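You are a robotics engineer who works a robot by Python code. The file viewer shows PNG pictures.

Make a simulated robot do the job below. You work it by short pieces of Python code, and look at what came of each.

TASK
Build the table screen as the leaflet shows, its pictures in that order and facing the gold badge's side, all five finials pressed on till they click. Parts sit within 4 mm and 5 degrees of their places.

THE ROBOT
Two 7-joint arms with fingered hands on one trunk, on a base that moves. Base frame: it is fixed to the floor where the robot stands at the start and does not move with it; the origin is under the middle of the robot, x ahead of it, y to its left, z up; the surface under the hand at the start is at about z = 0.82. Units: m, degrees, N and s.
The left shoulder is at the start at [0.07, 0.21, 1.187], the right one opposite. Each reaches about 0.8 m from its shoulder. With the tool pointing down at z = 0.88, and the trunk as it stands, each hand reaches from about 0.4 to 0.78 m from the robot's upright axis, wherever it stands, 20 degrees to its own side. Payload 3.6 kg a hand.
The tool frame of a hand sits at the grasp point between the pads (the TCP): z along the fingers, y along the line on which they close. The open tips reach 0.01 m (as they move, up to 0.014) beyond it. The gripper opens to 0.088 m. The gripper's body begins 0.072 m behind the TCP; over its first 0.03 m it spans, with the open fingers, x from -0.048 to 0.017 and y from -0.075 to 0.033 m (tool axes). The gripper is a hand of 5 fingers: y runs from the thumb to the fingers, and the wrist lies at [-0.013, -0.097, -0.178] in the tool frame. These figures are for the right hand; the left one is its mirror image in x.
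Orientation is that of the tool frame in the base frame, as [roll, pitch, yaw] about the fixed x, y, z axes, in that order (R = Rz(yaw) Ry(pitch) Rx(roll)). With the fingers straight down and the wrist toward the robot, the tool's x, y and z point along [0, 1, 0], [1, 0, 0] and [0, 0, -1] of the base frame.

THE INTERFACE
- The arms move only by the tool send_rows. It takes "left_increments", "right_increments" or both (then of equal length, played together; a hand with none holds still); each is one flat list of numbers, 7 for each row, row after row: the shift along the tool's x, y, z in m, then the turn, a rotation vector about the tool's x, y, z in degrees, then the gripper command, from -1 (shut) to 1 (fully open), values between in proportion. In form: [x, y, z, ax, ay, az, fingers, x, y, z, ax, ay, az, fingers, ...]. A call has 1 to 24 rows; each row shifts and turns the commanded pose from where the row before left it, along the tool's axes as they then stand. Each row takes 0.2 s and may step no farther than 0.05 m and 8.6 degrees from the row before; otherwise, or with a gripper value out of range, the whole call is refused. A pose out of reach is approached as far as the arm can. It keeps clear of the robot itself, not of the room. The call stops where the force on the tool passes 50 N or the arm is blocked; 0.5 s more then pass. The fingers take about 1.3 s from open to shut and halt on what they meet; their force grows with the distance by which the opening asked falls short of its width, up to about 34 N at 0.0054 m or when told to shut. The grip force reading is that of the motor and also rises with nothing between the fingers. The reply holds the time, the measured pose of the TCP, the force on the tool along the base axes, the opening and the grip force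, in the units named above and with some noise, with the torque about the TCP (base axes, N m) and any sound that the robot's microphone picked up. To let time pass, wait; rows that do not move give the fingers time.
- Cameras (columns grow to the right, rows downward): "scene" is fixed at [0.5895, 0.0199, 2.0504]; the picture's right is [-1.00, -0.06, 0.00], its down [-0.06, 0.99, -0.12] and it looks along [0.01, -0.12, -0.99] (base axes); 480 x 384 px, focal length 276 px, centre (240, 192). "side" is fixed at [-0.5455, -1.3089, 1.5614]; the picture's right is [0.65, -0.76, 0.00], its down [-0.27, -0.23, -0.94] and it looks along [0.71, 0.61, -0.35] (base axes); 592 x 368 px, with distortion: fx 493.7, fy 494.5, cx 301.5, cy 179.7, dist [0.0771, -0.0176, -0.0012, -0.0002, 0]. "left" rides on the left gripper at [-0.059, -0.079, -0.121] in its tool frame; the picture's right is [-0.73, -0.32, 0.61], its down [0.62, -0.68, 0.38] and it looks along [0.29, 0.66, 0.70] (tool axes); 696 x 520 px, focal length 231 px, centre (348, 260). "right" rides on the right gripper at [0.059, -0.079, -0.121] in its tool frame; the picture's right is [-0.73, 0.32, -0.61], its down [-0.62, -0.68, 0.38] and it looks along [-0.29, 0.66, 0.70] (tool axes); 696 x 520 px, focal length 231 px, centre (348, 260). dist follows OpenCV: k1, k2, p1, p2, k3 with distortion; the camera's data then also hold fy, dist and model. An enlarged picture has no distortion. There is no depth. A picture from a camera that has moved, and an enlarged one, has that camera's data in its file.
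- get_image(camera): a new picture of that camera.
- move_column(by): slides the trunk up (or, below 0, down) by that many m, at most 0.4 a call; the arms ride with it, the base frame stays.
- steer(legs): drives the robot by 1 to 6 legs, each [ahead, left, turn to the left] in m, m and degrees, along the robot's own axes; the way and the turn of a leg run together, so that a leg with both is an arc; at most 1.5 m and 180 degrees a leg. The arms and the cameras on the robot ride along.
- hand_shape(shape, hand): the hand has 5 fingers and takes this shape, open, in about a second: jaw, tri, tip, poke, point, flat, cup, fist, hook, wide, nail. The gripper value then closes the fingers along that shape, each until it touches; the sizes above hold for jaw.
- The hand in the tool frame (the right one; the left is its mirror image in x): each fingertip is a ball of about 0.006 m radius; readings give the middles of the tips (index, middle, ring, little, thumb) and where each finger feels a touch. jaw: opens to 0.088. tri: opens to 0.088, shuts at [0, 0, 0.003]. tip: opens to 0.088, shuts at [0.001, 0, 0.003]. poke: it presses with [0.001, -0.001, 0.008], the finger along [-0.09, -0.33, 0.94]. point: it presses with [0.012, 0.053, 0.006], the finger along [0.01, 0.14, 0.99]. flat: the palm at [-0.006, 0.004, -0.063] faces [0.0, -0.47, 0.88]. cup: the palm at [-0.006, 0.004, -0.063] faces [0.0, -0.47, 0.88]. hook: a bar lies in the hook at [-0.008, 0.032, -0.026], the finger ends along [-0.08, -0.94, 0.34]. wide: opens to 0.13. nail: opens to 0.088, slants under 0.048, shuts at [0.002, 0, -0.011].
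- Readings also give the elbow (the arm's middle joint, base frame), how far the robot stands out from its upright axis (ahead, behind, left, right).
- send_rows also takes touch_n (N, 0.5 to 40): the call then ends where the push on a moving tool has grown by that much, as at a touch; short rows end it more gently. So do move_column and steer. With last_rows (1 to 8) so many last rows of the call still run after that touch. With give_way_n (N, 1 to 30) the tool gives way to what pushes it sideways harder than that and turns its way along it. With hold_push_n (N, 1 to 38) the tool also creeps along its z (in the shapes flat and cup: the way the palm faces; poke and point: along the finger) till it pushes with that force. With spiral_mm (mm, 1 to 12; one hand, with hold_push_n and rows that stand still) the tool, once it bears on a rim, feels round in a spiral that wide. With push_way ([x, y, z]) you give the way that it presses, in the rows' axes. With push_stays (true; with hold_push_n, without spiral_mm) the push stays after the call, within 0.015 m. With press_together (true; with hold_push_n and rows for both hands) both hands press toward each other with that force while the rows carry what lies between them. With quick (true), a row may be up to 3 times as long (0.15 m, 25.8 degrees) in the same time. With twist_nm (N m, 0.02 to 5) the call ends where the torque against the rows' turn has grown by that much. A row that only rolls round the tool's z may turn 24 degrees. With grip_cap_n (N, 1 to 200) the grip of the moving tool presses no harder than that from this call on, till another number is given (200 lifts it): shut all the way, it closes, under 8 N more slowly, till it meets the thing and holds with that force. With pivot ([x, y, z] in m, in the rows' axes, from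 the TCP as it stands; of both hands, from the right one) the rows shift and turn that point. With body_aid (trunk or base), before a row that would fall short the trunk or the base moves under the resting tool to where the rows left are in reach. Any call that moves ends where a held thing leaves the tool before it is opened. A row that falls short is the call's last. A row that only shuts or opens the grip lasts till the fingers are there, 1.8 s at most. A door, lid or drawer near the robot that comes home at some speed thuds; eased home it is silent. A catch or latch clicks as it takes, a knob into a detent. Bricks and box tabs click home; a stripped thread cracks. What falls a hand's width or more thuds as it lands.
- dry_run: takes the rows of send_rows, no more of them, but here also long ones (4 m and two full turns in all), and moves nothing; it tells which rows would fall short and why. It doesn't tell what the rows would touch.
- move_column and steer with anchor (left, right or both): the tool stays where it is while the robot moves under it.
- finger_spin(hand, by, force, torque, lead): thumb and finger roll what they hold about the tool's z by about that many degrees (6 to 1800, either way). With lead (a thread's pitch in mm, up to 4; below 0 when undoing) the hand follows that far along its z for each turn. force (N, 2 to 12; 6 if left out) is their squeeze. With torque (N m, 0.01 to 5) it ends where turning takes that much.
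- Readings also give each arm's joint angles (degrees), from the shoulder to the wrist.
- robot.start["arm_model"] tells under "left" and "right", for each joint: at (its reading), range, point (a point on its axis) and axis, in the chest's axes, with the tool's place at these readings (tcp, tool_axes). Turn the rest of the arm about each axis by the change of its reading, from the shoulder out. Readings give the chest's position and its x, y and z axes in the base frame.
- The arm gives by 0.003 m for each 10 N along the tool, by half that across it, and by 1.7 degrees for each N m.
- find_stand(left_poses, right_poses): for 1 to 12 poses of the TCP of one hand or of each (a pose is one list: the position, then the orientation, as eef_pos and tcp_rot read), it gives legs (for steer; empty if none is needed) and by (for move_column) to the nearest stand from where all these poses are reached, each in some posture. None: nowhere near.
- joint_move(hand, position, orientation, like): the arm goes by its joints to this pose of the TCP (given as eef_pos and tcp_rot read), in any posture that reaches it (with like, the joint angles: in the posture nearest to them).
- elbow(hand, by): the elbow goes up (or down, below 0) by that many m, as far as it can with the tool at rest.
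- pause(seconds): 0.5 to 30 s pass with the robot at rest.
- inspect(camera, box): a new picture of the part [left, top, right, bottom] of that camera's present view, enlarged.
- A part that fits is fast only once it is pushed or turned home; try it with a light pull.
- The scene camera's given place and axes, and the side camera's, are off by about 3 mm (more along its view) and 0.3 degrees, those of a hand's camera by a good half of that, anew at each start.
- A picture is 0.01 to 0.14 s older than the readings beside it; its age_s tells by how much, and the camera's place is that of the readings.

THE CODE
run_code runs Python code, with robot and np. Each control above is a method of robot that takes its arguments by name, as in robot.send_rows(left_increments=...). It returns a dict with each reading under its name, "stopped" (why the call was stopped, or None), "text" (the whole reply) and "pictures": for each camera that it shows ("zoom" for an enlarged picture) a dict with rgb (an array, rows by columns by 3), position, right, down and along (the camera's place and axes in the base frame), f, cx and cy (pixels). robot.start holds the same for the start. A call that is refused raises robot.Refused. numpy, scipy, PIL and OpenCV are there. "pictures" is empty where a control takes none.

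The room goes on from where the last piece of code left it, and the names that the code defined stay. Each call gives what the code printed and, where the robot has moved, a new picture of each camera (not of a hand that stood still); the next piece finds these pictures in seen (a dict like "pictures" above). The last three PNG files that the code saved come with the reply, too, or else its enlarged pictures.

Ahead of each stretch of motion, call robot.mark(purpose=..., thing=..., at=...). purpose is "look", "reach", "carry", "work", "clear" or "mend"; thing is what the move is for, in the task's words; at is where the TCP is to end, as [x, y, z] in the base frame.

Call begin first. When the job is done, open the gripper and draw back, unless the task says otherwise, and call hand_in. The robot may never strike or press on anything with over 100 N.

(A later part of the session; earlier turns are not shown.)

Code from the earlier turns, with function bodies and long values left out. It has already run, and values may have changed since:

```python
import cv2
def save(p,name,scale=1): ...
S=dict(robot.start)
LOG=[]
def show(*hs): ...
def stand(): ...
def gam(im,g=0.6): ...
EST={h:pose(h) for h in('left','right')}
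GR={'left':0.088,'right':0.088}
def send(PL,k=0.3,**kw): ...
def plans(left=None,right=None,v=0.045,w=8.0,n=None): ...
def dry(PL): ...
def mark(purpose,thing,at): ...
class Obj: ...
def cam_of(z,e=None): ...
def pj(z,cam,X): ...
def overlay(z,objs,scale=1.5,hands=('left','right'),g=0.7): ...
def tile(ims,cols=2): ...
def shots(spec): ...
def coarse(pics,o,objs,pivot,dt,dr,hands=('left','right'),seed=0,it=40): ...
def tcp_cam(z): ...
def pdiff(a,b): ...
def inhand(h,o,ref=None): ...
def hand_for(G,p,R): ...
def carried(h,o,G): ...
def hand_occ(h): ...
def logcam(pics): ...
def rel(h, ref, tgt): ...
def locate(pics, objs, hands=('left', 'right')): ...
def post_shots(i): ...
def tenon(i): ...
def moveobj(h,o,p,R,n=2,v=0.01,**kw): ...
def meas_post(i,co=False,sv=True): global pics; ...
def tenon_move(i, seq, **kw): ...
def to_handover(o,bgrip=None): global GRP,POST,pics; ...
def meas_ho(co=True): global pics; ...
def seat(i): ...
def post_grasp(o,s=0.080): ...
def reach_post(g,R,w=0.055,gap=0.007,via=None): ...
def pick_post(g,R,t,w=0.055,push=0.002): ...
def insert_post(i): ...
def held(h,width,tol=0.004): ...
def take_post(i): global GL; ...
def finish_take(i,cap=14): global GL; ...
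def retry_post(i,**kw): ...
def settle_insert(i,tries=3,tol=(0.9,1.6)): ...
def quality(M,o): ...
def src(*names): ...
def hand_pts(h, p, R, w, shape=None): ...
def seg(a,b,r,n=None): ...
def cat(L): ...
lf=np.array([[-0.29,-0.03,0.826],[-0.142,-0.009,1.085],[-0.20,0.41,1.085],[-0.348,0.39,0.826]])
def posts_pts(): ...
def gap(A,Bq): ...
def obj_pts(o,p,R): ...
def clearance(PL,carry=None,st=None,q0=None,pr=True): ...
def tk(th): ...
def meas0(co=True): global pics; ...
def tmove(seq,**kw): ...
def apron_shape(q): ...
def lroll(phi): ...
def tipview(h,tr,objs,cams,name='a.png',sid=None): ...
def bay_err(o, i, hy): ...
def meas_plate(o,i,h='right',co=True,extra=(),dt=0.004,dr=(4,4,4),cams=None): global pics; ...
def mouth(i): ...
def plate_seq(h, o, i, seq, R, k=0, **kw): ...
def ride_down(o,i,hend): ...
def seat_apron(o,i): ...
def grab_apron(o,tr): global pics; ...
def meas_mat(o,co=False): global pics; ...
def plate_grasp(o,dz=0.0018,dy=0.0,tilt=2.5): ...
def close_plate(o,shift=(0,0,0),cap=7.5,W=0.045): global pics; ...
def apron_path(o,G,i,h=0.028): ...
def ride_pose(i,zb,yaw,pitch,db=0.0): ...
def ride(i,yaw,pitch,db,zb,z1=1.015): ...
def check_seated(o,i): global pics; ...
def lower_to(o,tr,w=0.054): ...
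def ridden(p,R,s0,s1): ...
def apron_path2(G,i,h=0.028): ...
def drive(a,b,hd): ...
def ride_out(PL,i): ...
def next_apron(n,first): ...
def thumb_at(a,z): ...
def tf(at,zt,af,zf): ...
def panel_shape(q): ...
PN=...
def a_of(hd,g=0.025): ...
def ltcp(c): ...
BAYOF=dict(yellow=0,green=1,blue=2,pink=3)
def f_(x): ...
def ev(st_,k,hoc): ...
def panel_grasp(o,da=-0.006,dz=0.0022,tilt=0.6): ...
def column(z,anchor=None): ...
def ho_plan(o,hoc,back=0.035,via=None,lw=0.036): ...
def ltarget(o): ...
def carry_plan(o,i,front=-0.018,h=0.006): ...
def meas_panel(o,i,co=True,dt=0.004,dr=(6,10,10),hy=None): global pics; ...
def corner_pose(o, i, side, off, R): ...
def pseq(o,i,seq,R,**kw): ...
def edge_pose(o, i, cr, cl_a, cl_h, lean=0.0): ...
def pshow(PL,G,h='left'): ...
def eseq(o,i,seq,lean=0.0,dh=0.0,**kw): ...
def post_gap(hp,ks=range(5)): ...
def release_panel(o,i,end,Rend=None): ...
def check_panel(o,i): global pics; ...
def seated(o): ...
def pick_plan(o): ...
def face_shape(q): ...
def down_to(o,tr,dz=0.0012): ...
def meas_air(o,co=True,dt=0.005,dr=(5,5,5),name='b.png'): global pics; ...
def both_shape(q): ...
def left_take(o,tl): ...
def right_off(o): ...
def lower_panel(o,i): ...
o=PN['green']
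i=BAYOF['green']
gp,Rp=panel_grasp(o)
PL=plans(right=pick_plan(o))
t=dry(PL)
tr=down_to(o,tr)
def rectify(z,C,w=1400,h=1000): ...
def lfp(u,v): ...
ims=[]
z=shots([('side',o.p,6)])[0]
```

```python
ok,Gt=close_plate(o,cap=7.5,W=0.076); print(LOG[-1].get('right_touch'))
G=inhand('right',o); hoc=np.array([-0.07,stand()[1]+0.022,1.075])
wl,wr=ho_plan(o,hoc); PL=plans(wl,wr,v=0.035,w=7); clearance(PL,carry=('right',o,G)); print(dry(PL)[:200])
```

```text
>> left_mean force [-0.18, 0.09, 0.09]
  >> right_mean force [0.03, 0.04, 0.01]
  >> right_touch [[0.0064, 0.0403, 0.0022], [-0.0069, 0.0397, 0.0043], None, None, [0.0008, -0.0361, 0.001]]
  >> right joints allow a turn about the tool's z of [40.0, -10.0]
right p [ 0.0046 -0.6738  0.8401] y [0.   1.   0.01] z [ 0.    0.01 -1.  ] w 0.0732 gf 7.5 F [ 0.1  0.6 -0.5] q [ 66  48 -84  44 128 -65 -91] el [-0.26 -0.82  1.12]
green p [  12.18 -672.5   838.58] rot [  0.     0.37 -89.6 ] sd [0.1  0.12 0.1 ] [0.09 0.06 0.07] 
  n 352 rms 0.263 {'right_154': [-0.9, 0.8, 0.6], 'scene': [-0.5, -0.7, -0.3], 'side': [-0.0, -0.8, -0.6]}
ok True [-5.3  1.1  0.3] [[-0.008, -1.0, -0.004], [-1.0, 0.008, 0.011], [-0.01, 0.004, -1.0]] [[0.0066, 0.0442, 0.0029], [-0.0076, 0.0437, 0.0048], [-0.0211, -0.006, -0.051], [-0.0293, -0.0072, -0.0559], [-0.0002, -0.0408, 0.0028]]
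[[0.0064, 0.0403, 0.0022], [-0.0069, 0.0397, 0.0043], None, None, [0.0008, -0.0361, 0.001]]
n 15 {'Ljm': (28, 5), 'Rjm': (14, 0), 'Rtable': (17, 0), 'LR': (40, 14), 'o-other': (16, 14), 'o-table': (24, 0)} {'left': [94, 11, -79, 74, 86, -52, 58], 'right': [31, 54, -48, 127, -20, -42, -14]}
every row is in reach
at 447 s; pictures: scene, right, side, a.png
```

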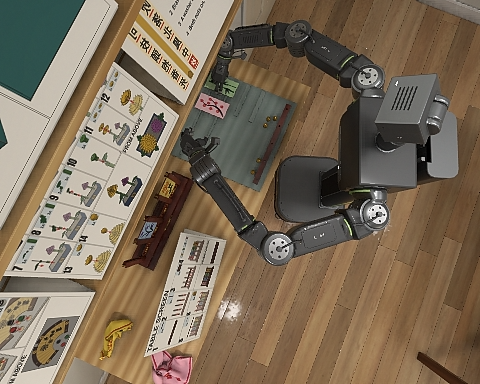

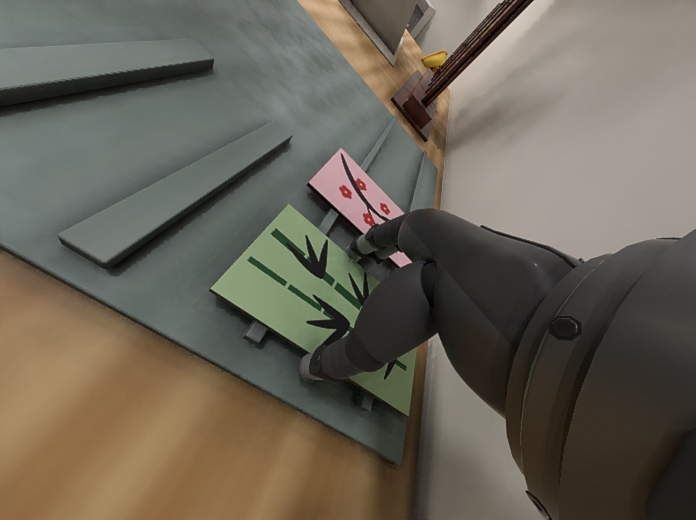

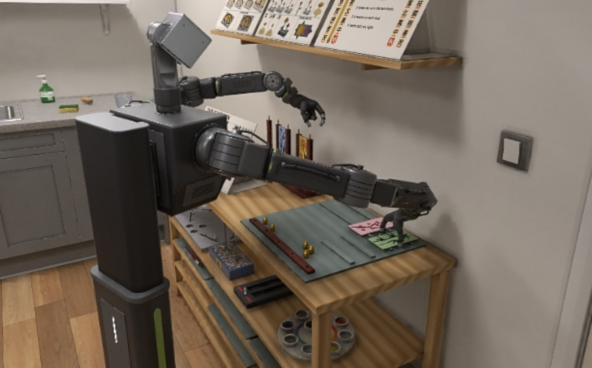

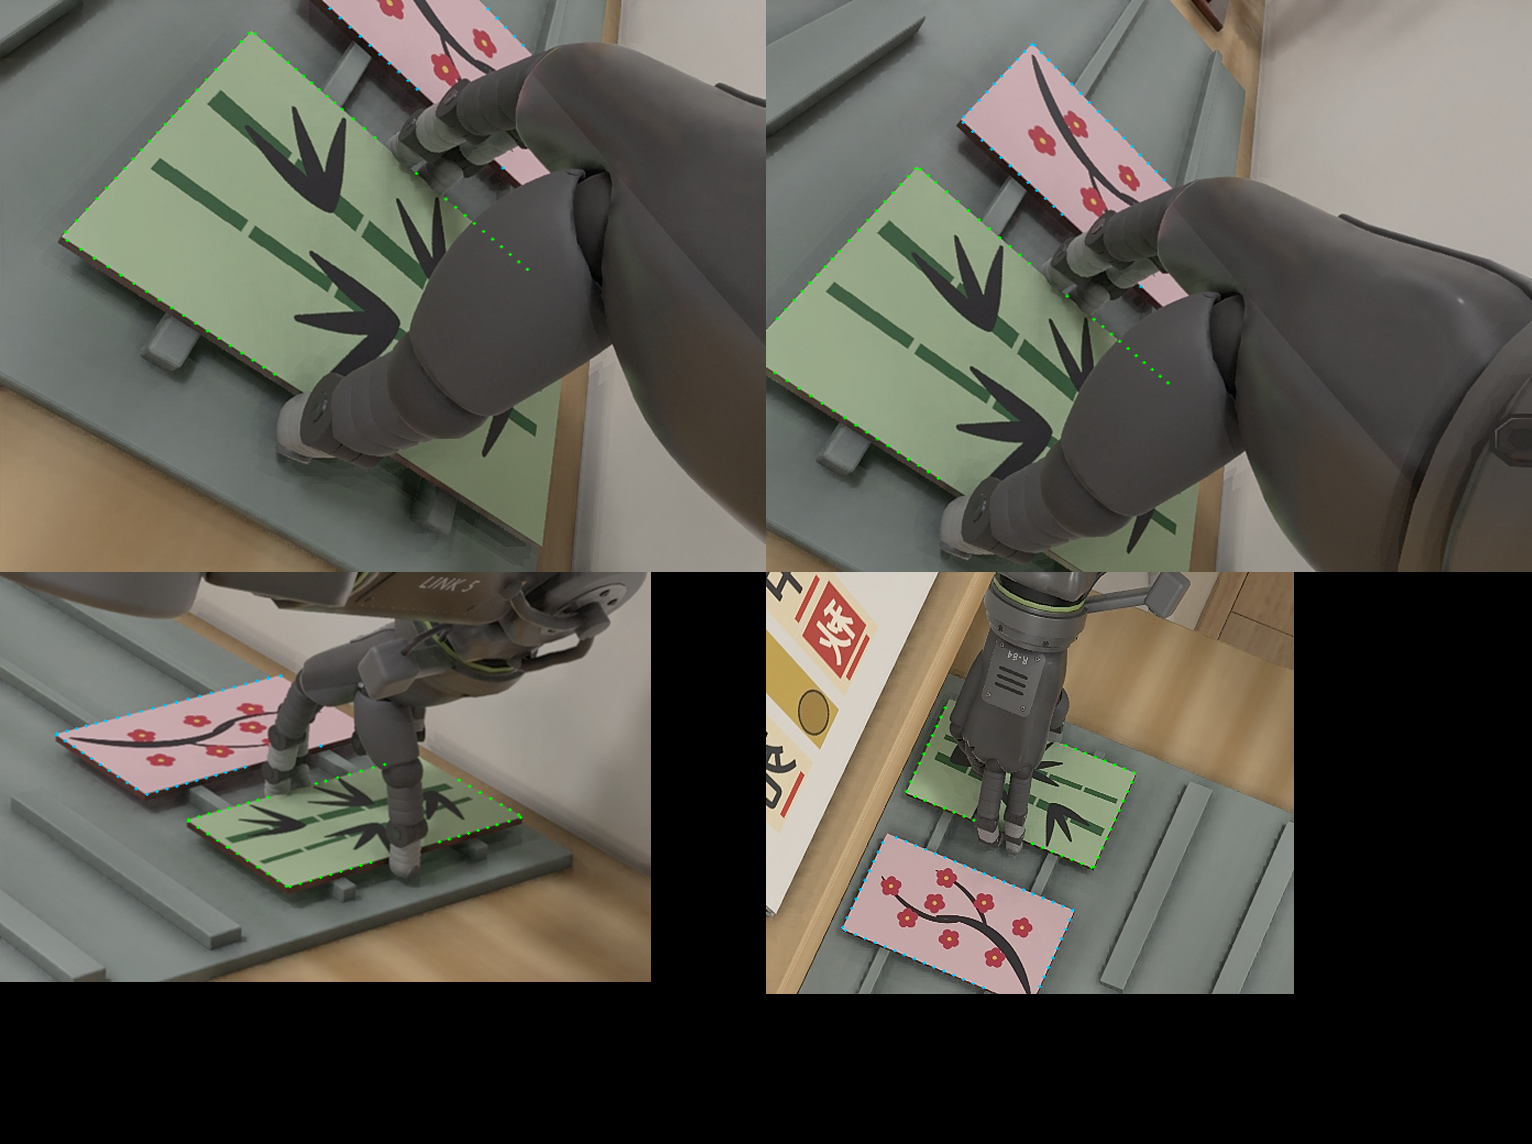

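```python
mark('carry','green picture panel',[-0.07,-0.19,1.07])
send(PL); carried('right',o,G); print(LOG[-1].get('right_touch'))
assert held('right',0.076)
s0=stand(); s1=(-0.66,-0.215,20,s0[3])
clearance({h:[(*ridden(*EST[h],s0,s1),GR[h])] for h in('left','right')},carry=('right',o,G),st=s1)
drive(*s1[:3]); carried('right',o,G); show(); print(LOG[-1].get('right_touch'))
tl,tr=meas_air(o)
```

```text
>> right_touch [[0.0079, 0.0398, 0.0023], [-0.007, 0.0404, 0.0031], None, None, [-0.0006, -0.0356, 0.0023]]
  >> left joints allow a turn about the tool's z of [80.0, -70.0]
  >> right joints allow a turn about the tool's z of [160.0, -130.0]
[[0.0079, 0.0398, 0.0023], [-0.007, 0.0404, 0.0031], None, None, [-0.0006, -0.0356, 0.0023]]
n 1 {'Ljm': (34, 0), 'Rjm': (17, 0), 'LR': (40, 0), 'o-other': (16, 0)} {'left': [99, 11, -88, 74, 94, -46, 58], 'right': [55, 61, -76, 127, -27, -48, 5]}
  >> right_touch [[0.0087, 0.0401, 0.0025], [-0.0072, 0.0398, 0.0037], None, None, [-0.0018, -0.0368, 0.0016]]
stand [-0.6579 -0.2165 20.      1.204 ]
left p [-0.0695 -0.1565  1.1614] y [1. 0. 0.] z [ 0.    -0.616 -0.788] w 0.0356 gf 0.2 F [ 0.2  0.1 -0.6] q [104  13 -94  76  98 -42  59] el [-0.4   0.14  1.27]
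right p [-0.0708 -0.1965  1.0676] y [0.002 1.    0.003] z [ 1.    -0.002 -0.005] w 0.0719 gf 7.6 F [ 0.6 -0.4  0.2] q [ 58  61 -80 128 -27 -50   6] el [-0.29 -0.58  1.12]
[[0.0087, 0.0401, 0.0025], [-0.0072, 0.0398, 0.0037], None, None, [-0.0018, -0.0368, 0.0016]]
(array([-0.0012,  0.0014, -0.0006, -0.917 , -0.6094, -0.813 ]), np.float64(-812.6))
green p [ -68.36 -193.23 1074.75] rot [ 68.24 -70.79 -69.26] sd [0.1  0.11 0.14] [0.08 0.05 0.09] 
  n 1264 rms 0.386 {'left_155': [-0.0, -0.2, 1.0], 'right_155': [1.8, -0.8, 2.2], 'scene': [0.0, -0.2, 0.1], 'side': [-0.1, -0.3, 0.2]}
L off (array([-1.19,  0.63,  1.01]), array([ 0.05, -0.01,  0.13])) R off (array([0.56, 2.31, 2.27]), array([ 0.17, -0.04,  0.08])) R [-0.97 -0.32 -1.2 ]
at 453 s; pictures: scene, right, left, side, b.png
```

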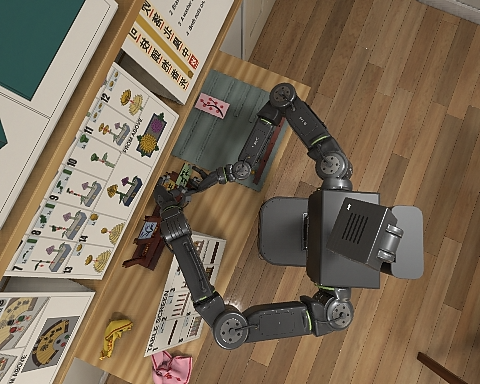

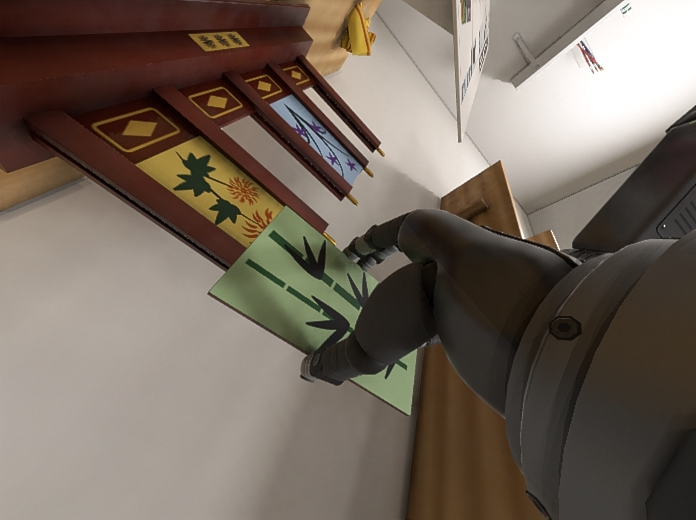

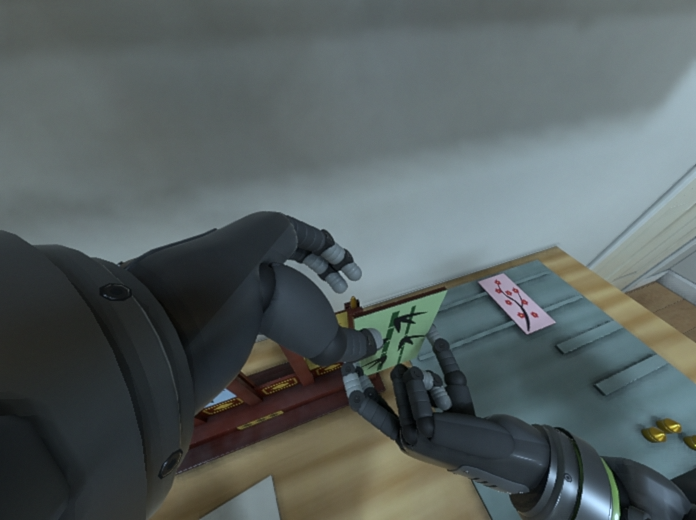

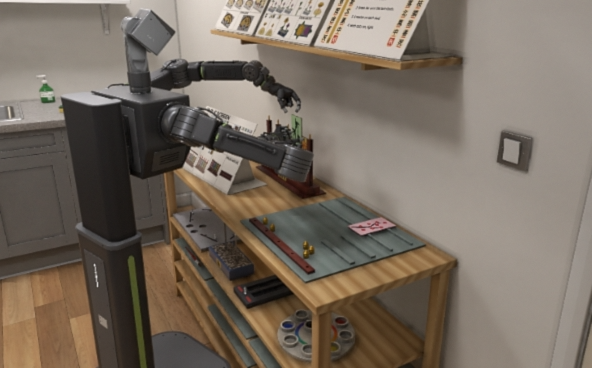

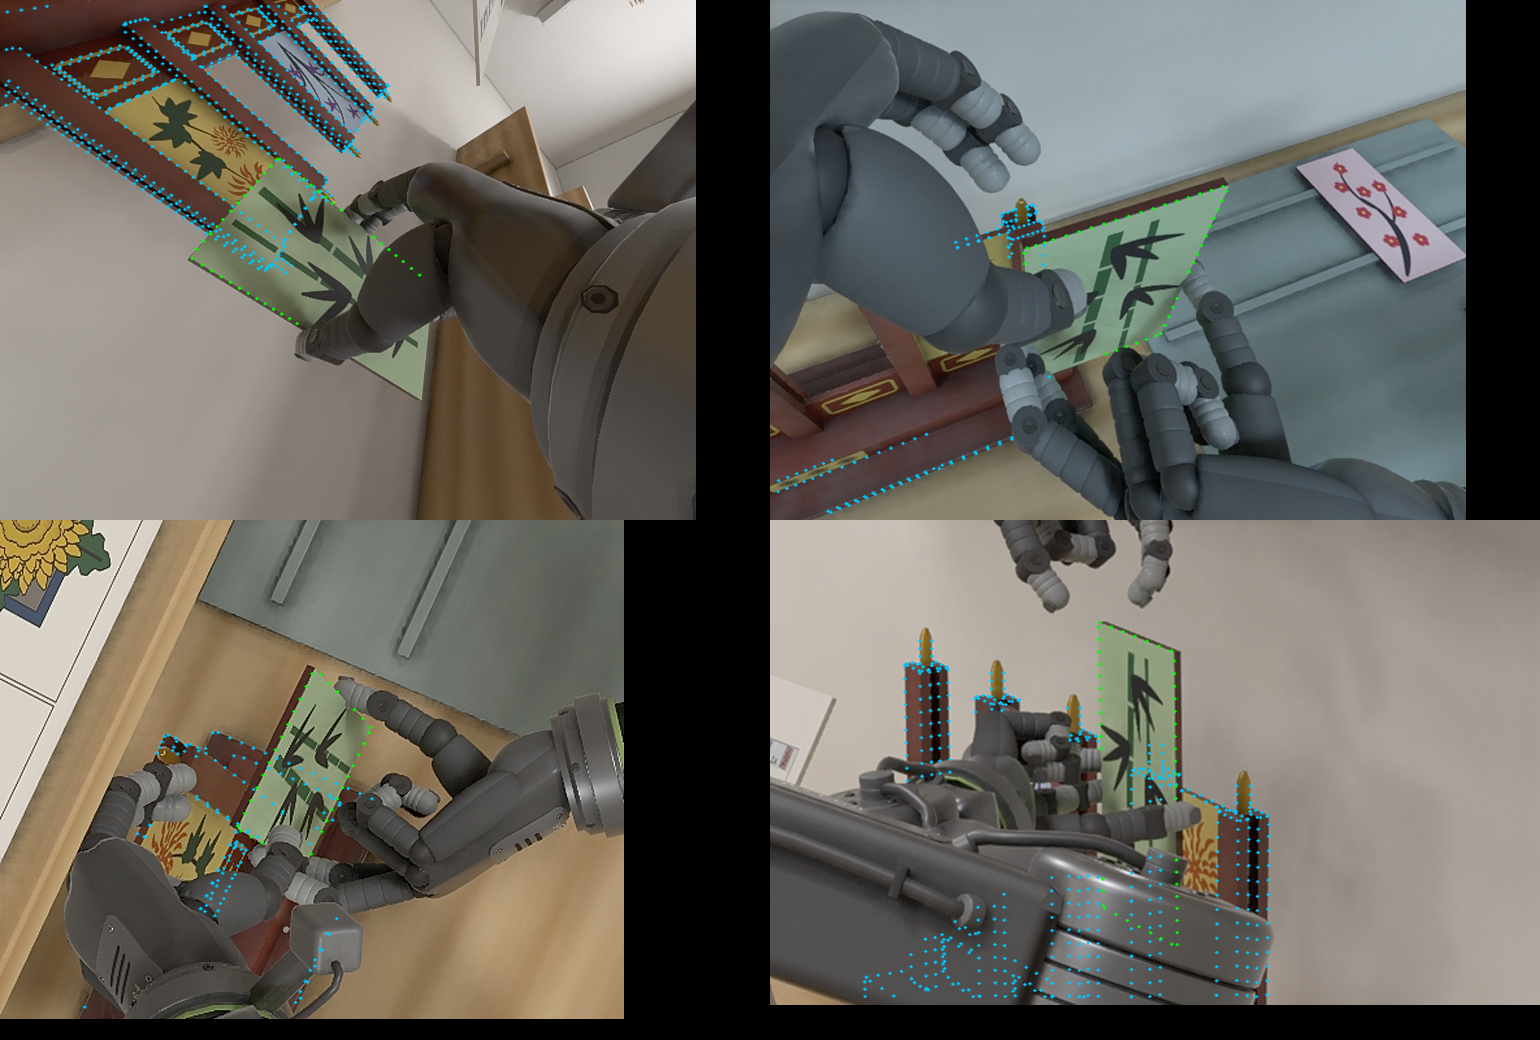

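```python
o.shape=both_shape
left_take(o,tl)
t=LOG[-1].get('left_touch'); okL=bool(t and t[0] and t[1] and t[4] and S['left_finger_force']>3.5 and 0.002<(t[0][1]+t[1][1])/2-t[4][1]<0.006); print(okL)
if okL:
    right_off(o)
    tl,tr=meas_air(o,dt=0.007,dr=(8,8,8))
    GL,wl=carry_plan(o,i,front=-0.02,h=0.007); print(GL[0]*1000)
    PL=plans(left=wl,v=0.03,w=5); res,_=clearance(PL,carry=('left',o,GL)); print(dry(PL)[:100],PL['left'][-1][0])
    ph,Rh=hand_for(GL,*edge_pose(o,i,[0,0,4],0,4,0)); clearance({'left':PL['left']+[(ph,Rh,0.0)]})
```

```text
n 4 {'Ljm': (32, 3), 'Rjm': (16, 0), 'LR': (18, 3)} {'left': [91, 9, -81, 74, 85, -47, 58]}
  >> left_mean force [0.31, -0.03, 0.03]
  >> left_touch [[-0.0067, 0.0007, 0.0029], [0.0085, 0.0003, 0.0044], None, None, [0.0, -0.004, 0.0015]]
  >> right_mean force [-0.03, 0.18, -0.52]
  >> right_touch [[0.0068, 0.0385, 0.0022], [-0.0074, 0.0401, 0.0034], None, None, [-0.0012, -0.037, 0.0003]]
  >> left joints allow a turn about the tool's z of [80.0, -70.0]
left p [-0.0682 -0.1752  1.1319] y [ 1.    -0.018  0.005] z [-0.007 -0.627 -0.779] w 0.0031 gf 5.1 F [-0.5 -0.4 -0.1] q [101  11 -95  76  95 -38  60] el [-0.4   0.13  1.26]
right p [-0.0709 -0.196   1.0675] y [0.002 1.    0.003] z [ 1.    -0.002 -0.005] w 0.0729 gf 7.6 F [-0.2 -0.4 -0.7] q [ 58  61 -80 128 -27 -50   6] el [-0.29 -0.58  1.12]
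[[-0.0067, 0.0007, 0.0029], [0.0085, 0.0003, 0.0044], None, None, [0.0, -0.004, 0.0015]] [[0.0068, 0.0385, 0.0022], [-0.0074, 0.0401, 0.0034], None, None, [-0.0012, -0.037, 0.0003]] [[-0.0072, 0.005, 0.0027], [0.0062, 0.0057, 0.0037], [0.0211, -0.0066, -0.0495], [0.0298, -0.0066, -0.0537], [-0.0009, -0.0086, 0.0018]]
True
  >> left_touch [[-0.0089, 0.0008, 0.004], [0.0069, 0.0001, 0.0037], None, None, [-0.0002, -0.0045, 0.0023]]
  >> right joints allow a turn about the tool's z of [160.0, -130.0]
[[-0.0089, 0.0008, 0.004], [0.0069, 0.0001, 0.0037], None, None, [-0.0002, -0.0045, 0.0023]] [[-0.0077, 0.0058, 0.0033], [0.0075, 0.0034, 0.0035], [0.0201, -0.0038, -0.0535], [0.0315, -0.0052, -0.058], [-0.0009, -0.0086, 0.0018]]
(array([-0.0052,  0.0015, -0.0005,  1.7042,  5.0205,  5.0659]), np.float64(-1698.2))
green p [ -73.5  -191.44 1074.05] rot [ 68.07 -62.58 -68.99] sd [0.1  0.12 0.13] [0.06 0.04 0.08] 
  n 1561 rms 0.357 {'left_156': [-0.2, 0.0, 0.4], 'right_156': [0.9, 0.4, 2.3], 'scene': [-0.1, -0.1, 0.1], 'side': [0.1, 0.1, -0.1]}
L off (array([-1.03,  0.61,  0.03]), array([ 0.16, -0.02,  0.35])) R off (array([0.6 , 1.81, 1.46]), array([ 0.12, -0.05,  0.11])) R [0.63 4.73 3.91]
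[25.0474 -6.3329 55.667 ]
n 7 {'Ljm': (22, 6), 'Lshelf': (25, 6), 'Rjm': (9, 0), 'o-other': (22, 0), 'o-post': (13, 6)} {'left': [91, 12, -66, 48, 102, -59, 18]}
every row is in reach [-0.0186 -0.0285  1.1841]
n 8 {'Ljm': (20, 7), 'Lshelf': (25, 6), 'Rjm': (9, 0)} {'left': [92, 5, -63, 34, 102, -61, 10]}
at 462 s; pictures: scene, right, left, side, b.png
```

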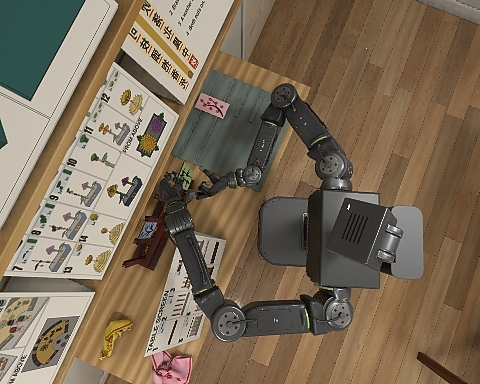

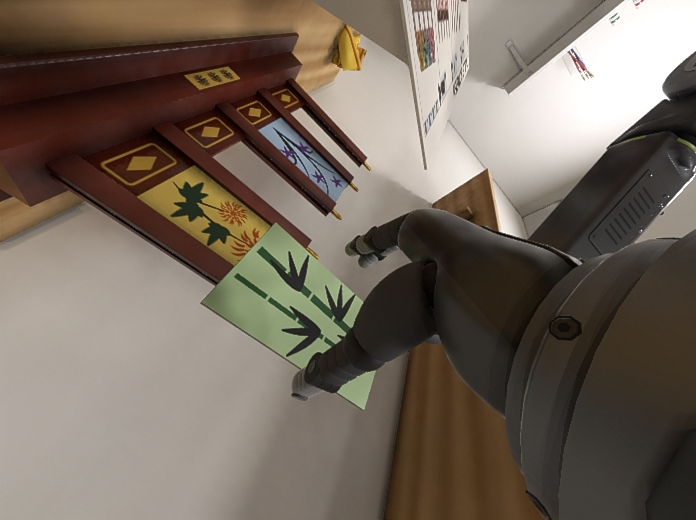

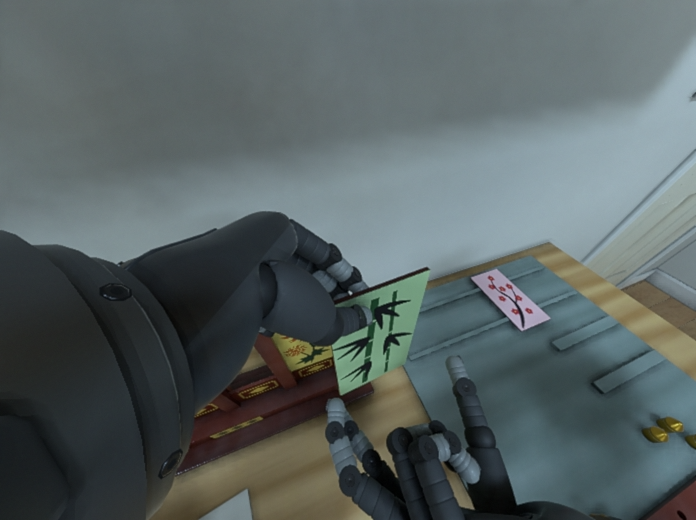

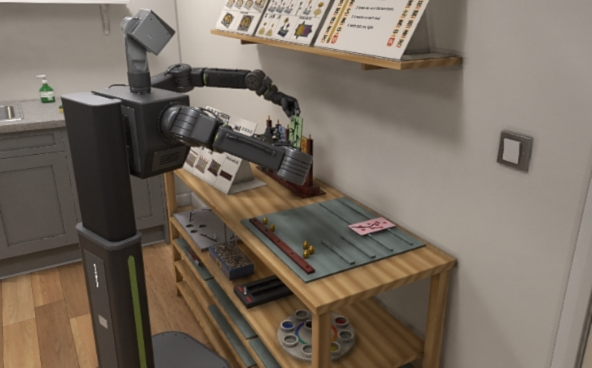

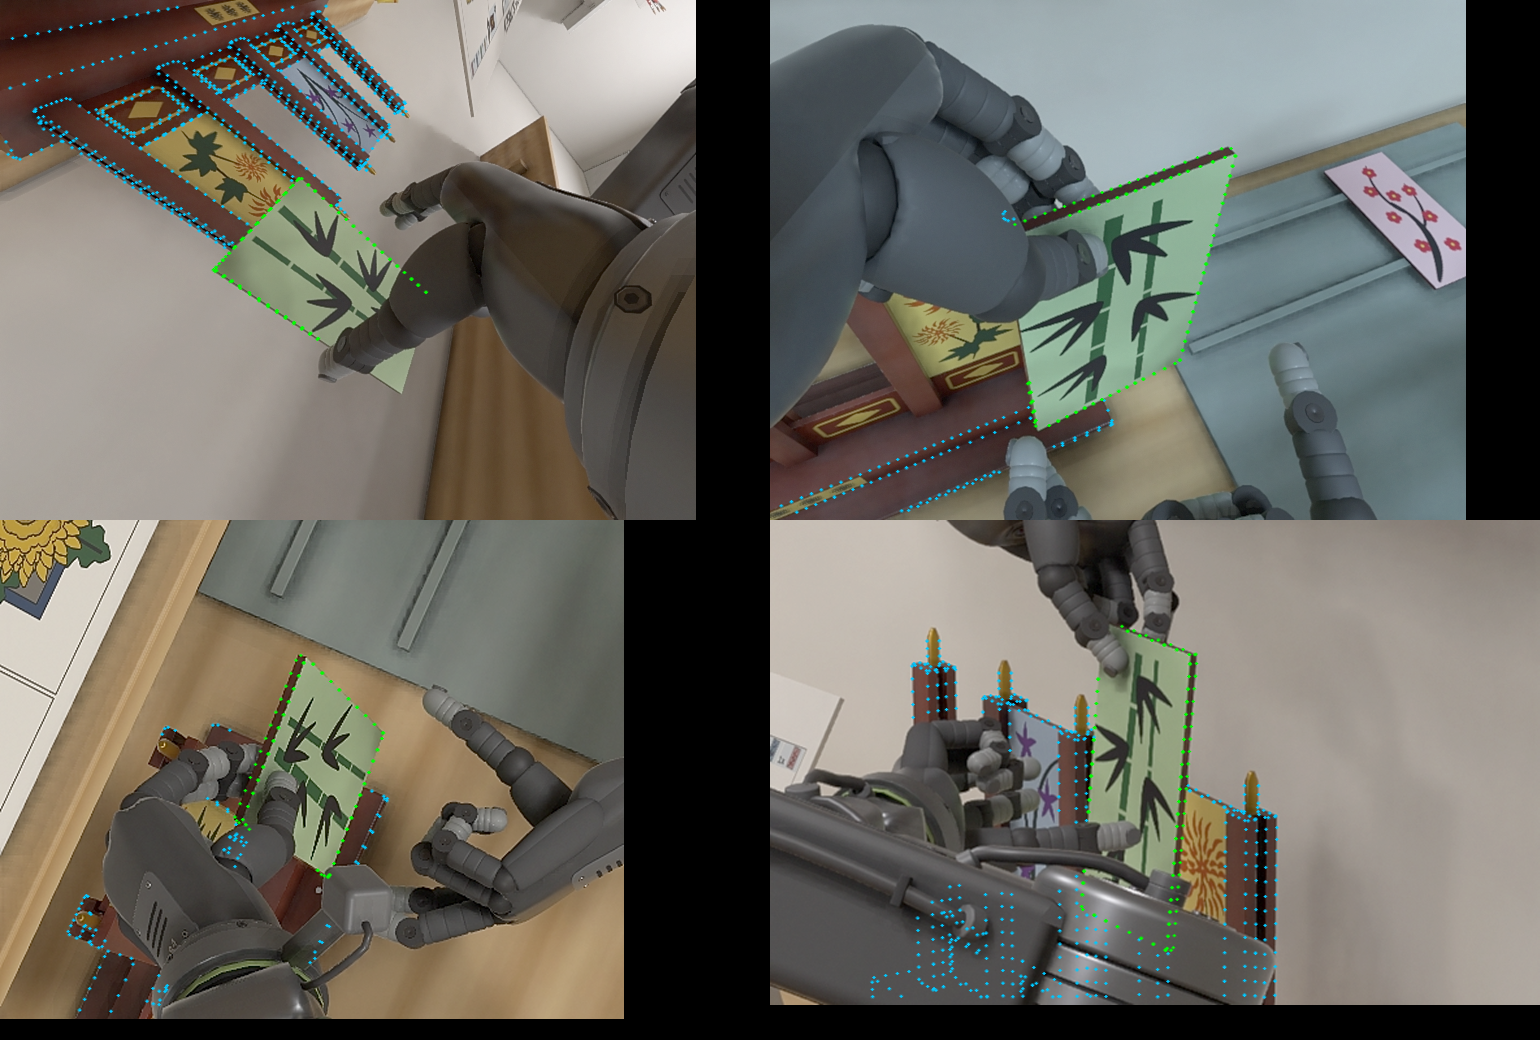

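```python
GL,wl=carry_plan(o,i,front=-0.024,h=0.007); PL=plans(left=wl,v=0.03,w=5)
mark('carry','green picture panel',ph+[0,0,-0.12])
send(PL); carried('left',o,GL); show('left'); print(S['left_fingertips'])
meas_panel(o,i)
```

```text
>> left_touch [[-0.0079, 0.0016, 0.0041], [0.0077, 0.0006, 0.0029], None, None, [0.0002, -0.0042, 0.0022]]
  >> left joints allow a turn about the tool's z of [30.0, -60.0]
left p [-0.0239 -0.0284  1.1844] y [ 0.992 -0.09   0.084] z [ 0.007 -0.636 -0.772] w 0.0016 gf 5.0 F [-0.8  0.2  0.1] q [ 96  16 -79  53 113 -54  18] el [-0.4   0.16  1.24]
[[-0.0077, 0.0058, 0.0033], [0.0075, 0.0034, 0.0035], [0.0201, -0.0038, -0.0535], [0.0315, -0.0052, -0.058], [-0.0009, -0.0086, 0.0018]]
(array([ 0.0007,  0.0005,  0.0001,  0.78  ,  1.6426, -0.7015]), np.float64(-3449.5))
green p [ -26.79  -42.93 1125.05] rot [ 68.48 -67.95 -71.12] sd [0.05 0.07 0.05] [0.05 0.03 0.05] 
  n 3705 rms 0.368 {'left_157': [-1.8, -0.6, 1.2], 'right_157': [0.4, 0.2, 2.8], 'scene': [0.1, -0.4, -0.4], 'side': [0.1, -0.2, -0.1]}
bay [[-28.18   2.61   6.65]
 [-27.36   2.53   7.83]] 1.67 [[-0.0079, 0.0016, 0.0041], [0.0077, 0.0006, 0.0029], None, None, [0.0002, -0.0042, 0.0022]]
in hand [25.4 -7.  55.8] [ 2.4   2.27 -7.62] R [ 0.93  1.67 -0.55]
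at 464 s; pictures: scene, left, side, b.png
```

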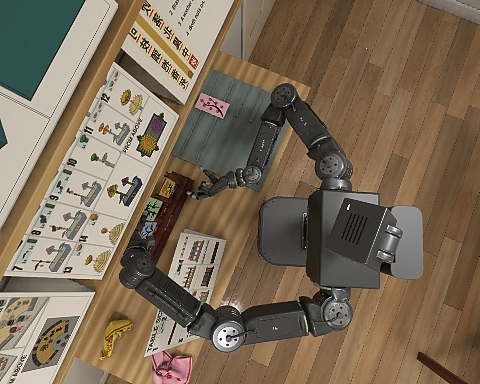

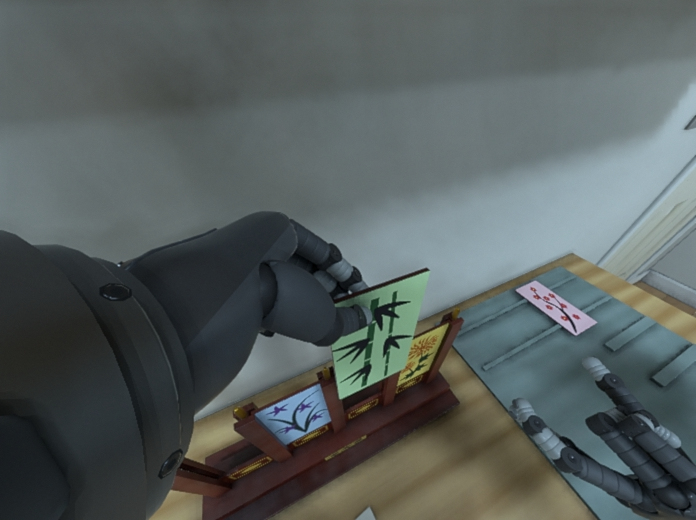

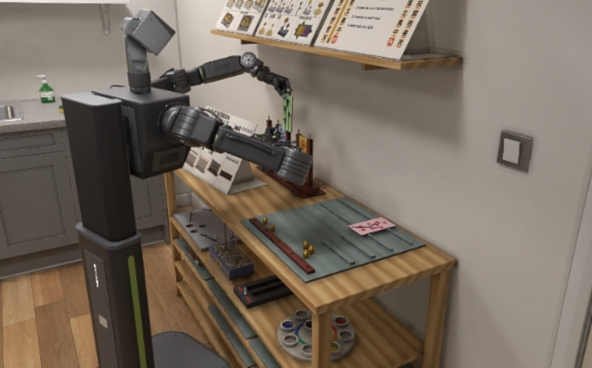

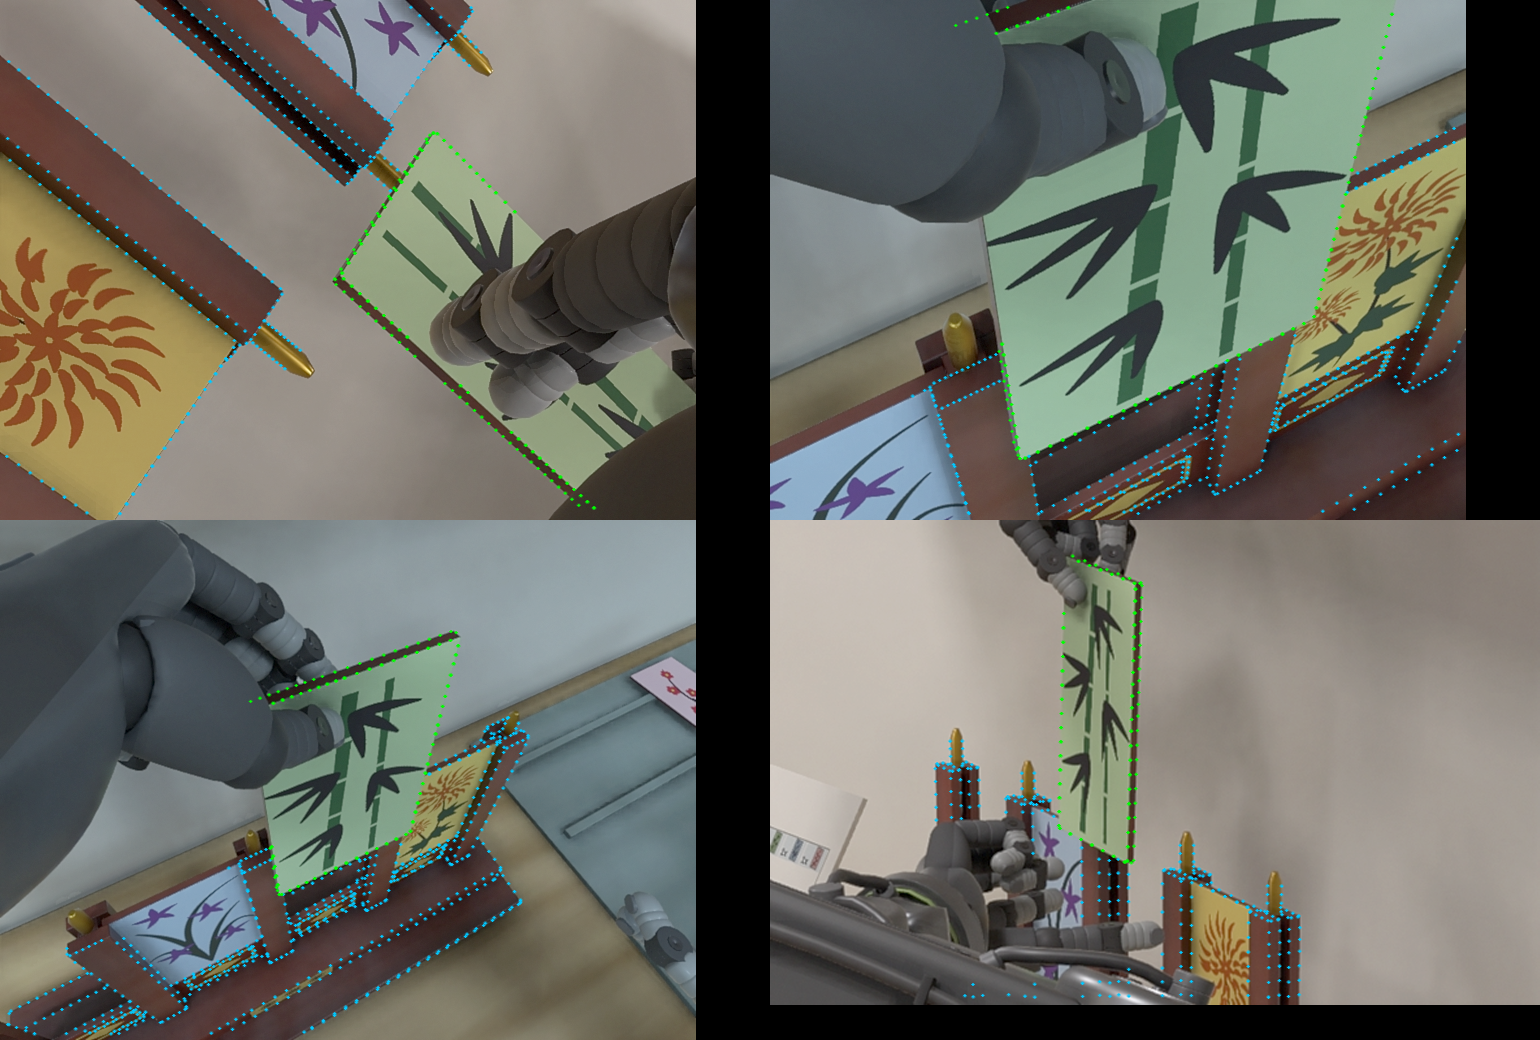

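```python
eseq(o,i,[(-22,0.3,5.8),(-13,0,4.5),(-5,0,3.5),(-0.5,0,3),(0,0,2.8)],lean=0.7,dh=0.4); show('left'); print(S['left_fingertips'])
meas_panel(o,i,dr=(4,6,6))
```

```text
>> left_touch [[-0.0082, 0.0019, 0.0031], [0.0069, 0.0002, 0.0028], None, None, [0.0015, -0.004, 0.002]]
  >> left joints allow a turn about the tool's z of [20.0, -50.0]
left p [ 0.0024 -0.029   1.1802] y [ 0.991 -0.08   0.105] z [ 0.028 -0.645 -0.763] w 0.0016 gf 5.2 F [ 0.3 -0.2 -0.6] q [ 95   9 -76  40 115 -55  11] el [-0.39  0.13  1.24]
[[-0.0077, 0.0058, 0.0033], [0.0075, 0.0034, 0.0035], [0.0201, -0.0038, -0.0535], [0.0315, -0.0052, -0.058], [-0.0009, -0.0086, 0.0018]]
(array([ 0.0005,  0.0002,  0.0005,  0.349 , -0.1457,  0.1867]), np.float64(-3350.2))
green p [   0.41  -44.11 1121.26] rot [ 69.37 -68.45 -69.82] sd [0.04 0.06 0.05] [0.05 0.03 0.05] 
  n 4086 rms 0.367 {'left_158': [0.1, -0.6, 0.8], 'right_158': [1.0, 0.5, 2.7], 'scene': [0.0, -0.3, -0.6], 'side': [0.0, -0.0, -0.1]}
bay [[0.87 0.93 3.07]
 [0.77 0.86 3.78]] 0.54 [[-0.0082, 0.0019, 0.0031], [0.0069, 0.0002, 0.0028], None, None, [0.0015, -0.004, 0.002]]
in hand [25.7 -6.7 55.6] [ 2.17  2.65 -7.6 ] R [0.57 0.54 0.13]
at 466 s; pictures: scene, left, side, b.png
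```

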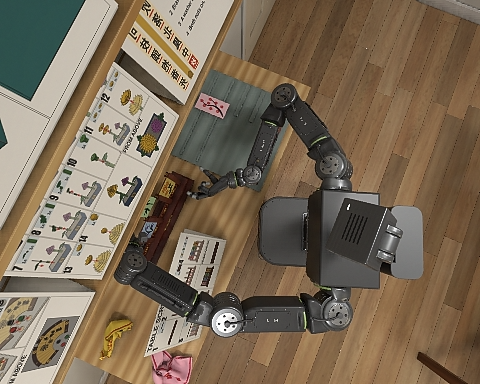

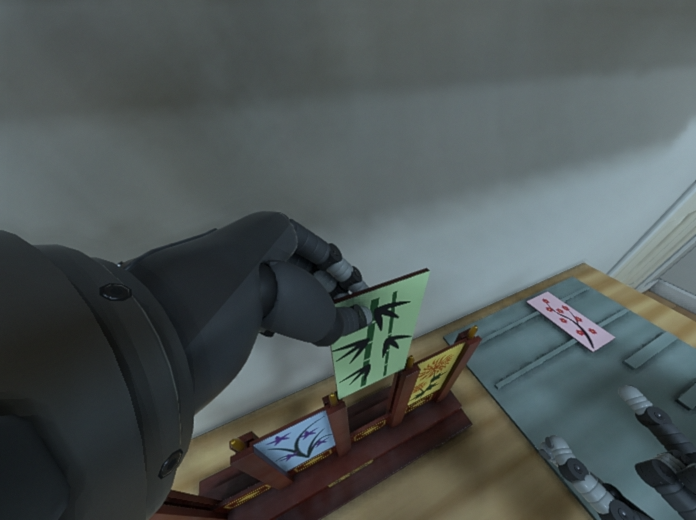

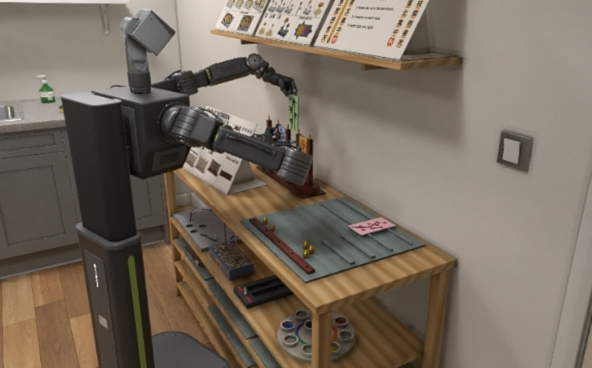

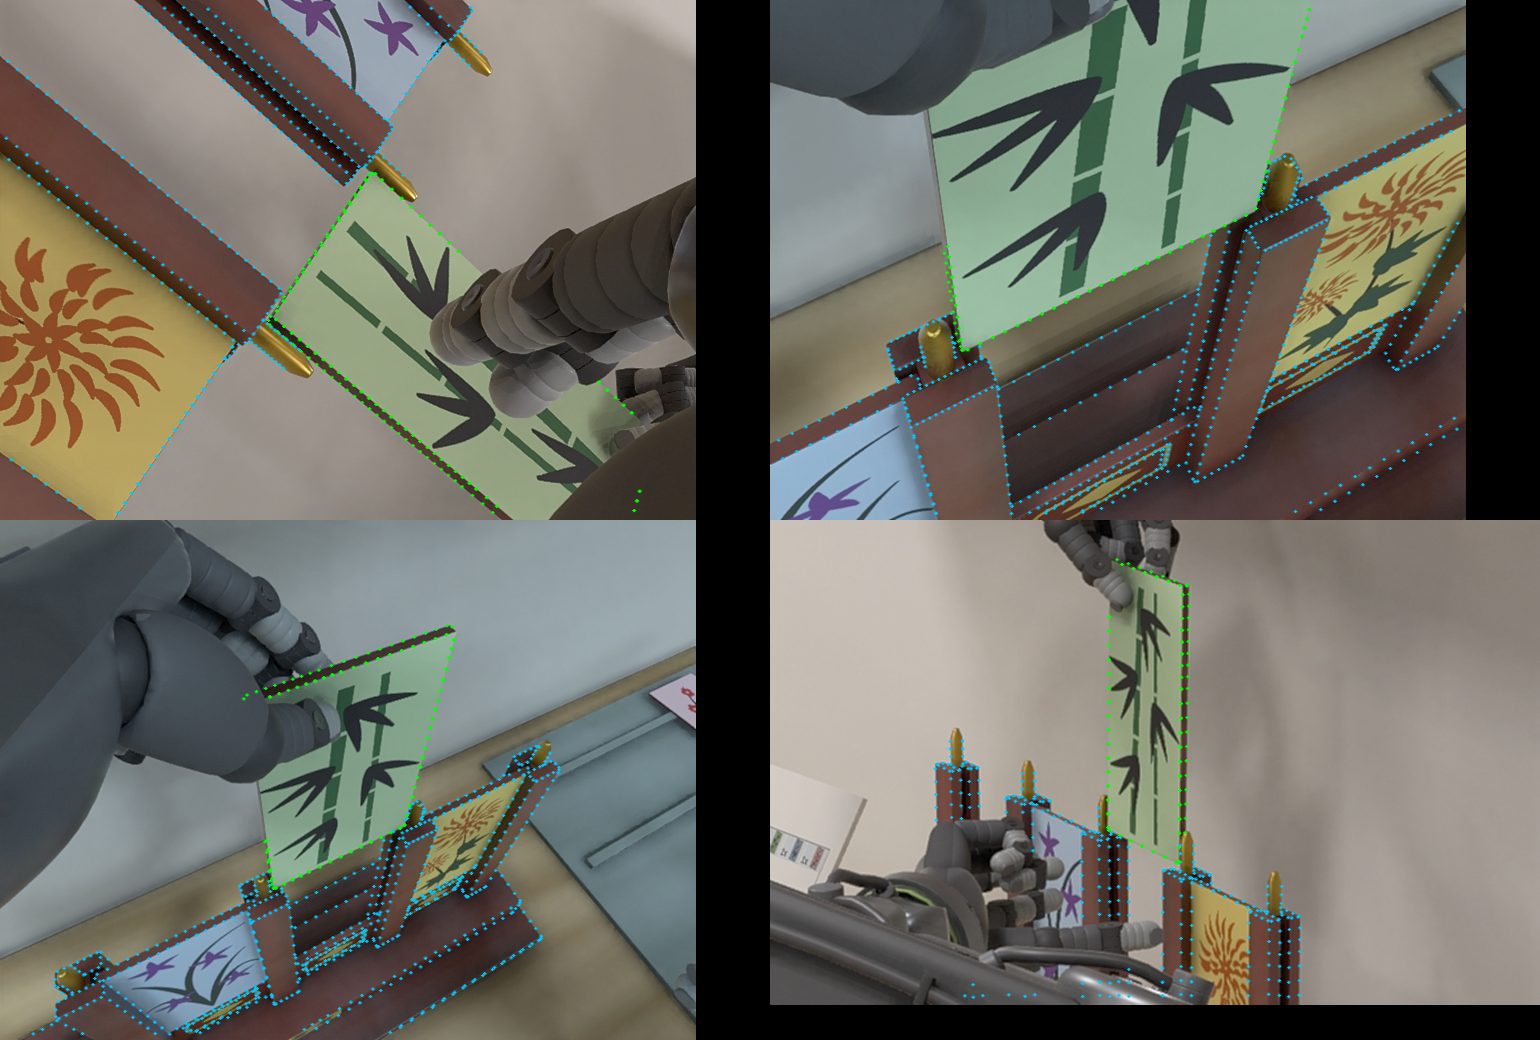

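```python
eseq(o,i,[(0.2,0,2.4),(0.2,0,1.1),(0.2,0,-0.7),(0.2,0,-3.0)],lean=0.5,dh=0.5); show('left'); print(S['left_fingertips'])
meas_panel(o,i,dr=(4,6,6))
```

```text
>> left_touch [[-0.0079, 0.0016, 0.0035], [0.0066, 0.0, 0.003], None, None, [0.0012, -0.0043, 0.002]]
  >> left joints allow a turn about the tool's z of [20.0, -50.0]
left p [ 0.0012 -0.0295  1.1748] y [ 0.991 -0.077  0.106] z [ 0.031 -0.652 -0.757] w 0.0016 gf 5.0 F [-0.  -0.5  0.2] q [ 94  10 -76  42 114 -54  11] el [-0.39  0.13  1.23]
[[-0.0077, 0.0058, 0.0033], [0.0075, 0.0034, 0.0035], [0.0201, -0.0038, -0.0535], [0.0315, -0.0052, -0.058], [-0.0009, -0.0086, 0.0018]]
(array([ 0.0002, -0.0008,  0.0006, -0.0351, -0.0241,  0.1917]), np.float64(-3213.3))
green p [  -0.03  -45.56 1115.66] rot [ 69.16 -68.7  -69.66] sd [0.04 0.06 0.06] [0.05 0.03 0.05] 
  n 4029 rms 0.369 {'left_159': [0.6, -1.5, 0.8], 'right_159': [1.0, 0.5, 2.8], 'scene': [0.1, -0.3, -0.4], 'side': [0.0, -0.1, -0.1]}
bay [[ 0.44 -0.88 -2.34]
 [ 0.47 -0.95 -2.02]] 0.48 [[-0.0079, 0.0016, 0.0035], [0.0066, 0.0, 0.003], None, None, [0.0012, -0.0043, 0.002]]
in hand [25.7 -6.9 55.6] [ 2.32  2.72 -7.62] R [0.28 0.49 0.03]
at 467 s; pictures: scene, left, side, b.png
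```

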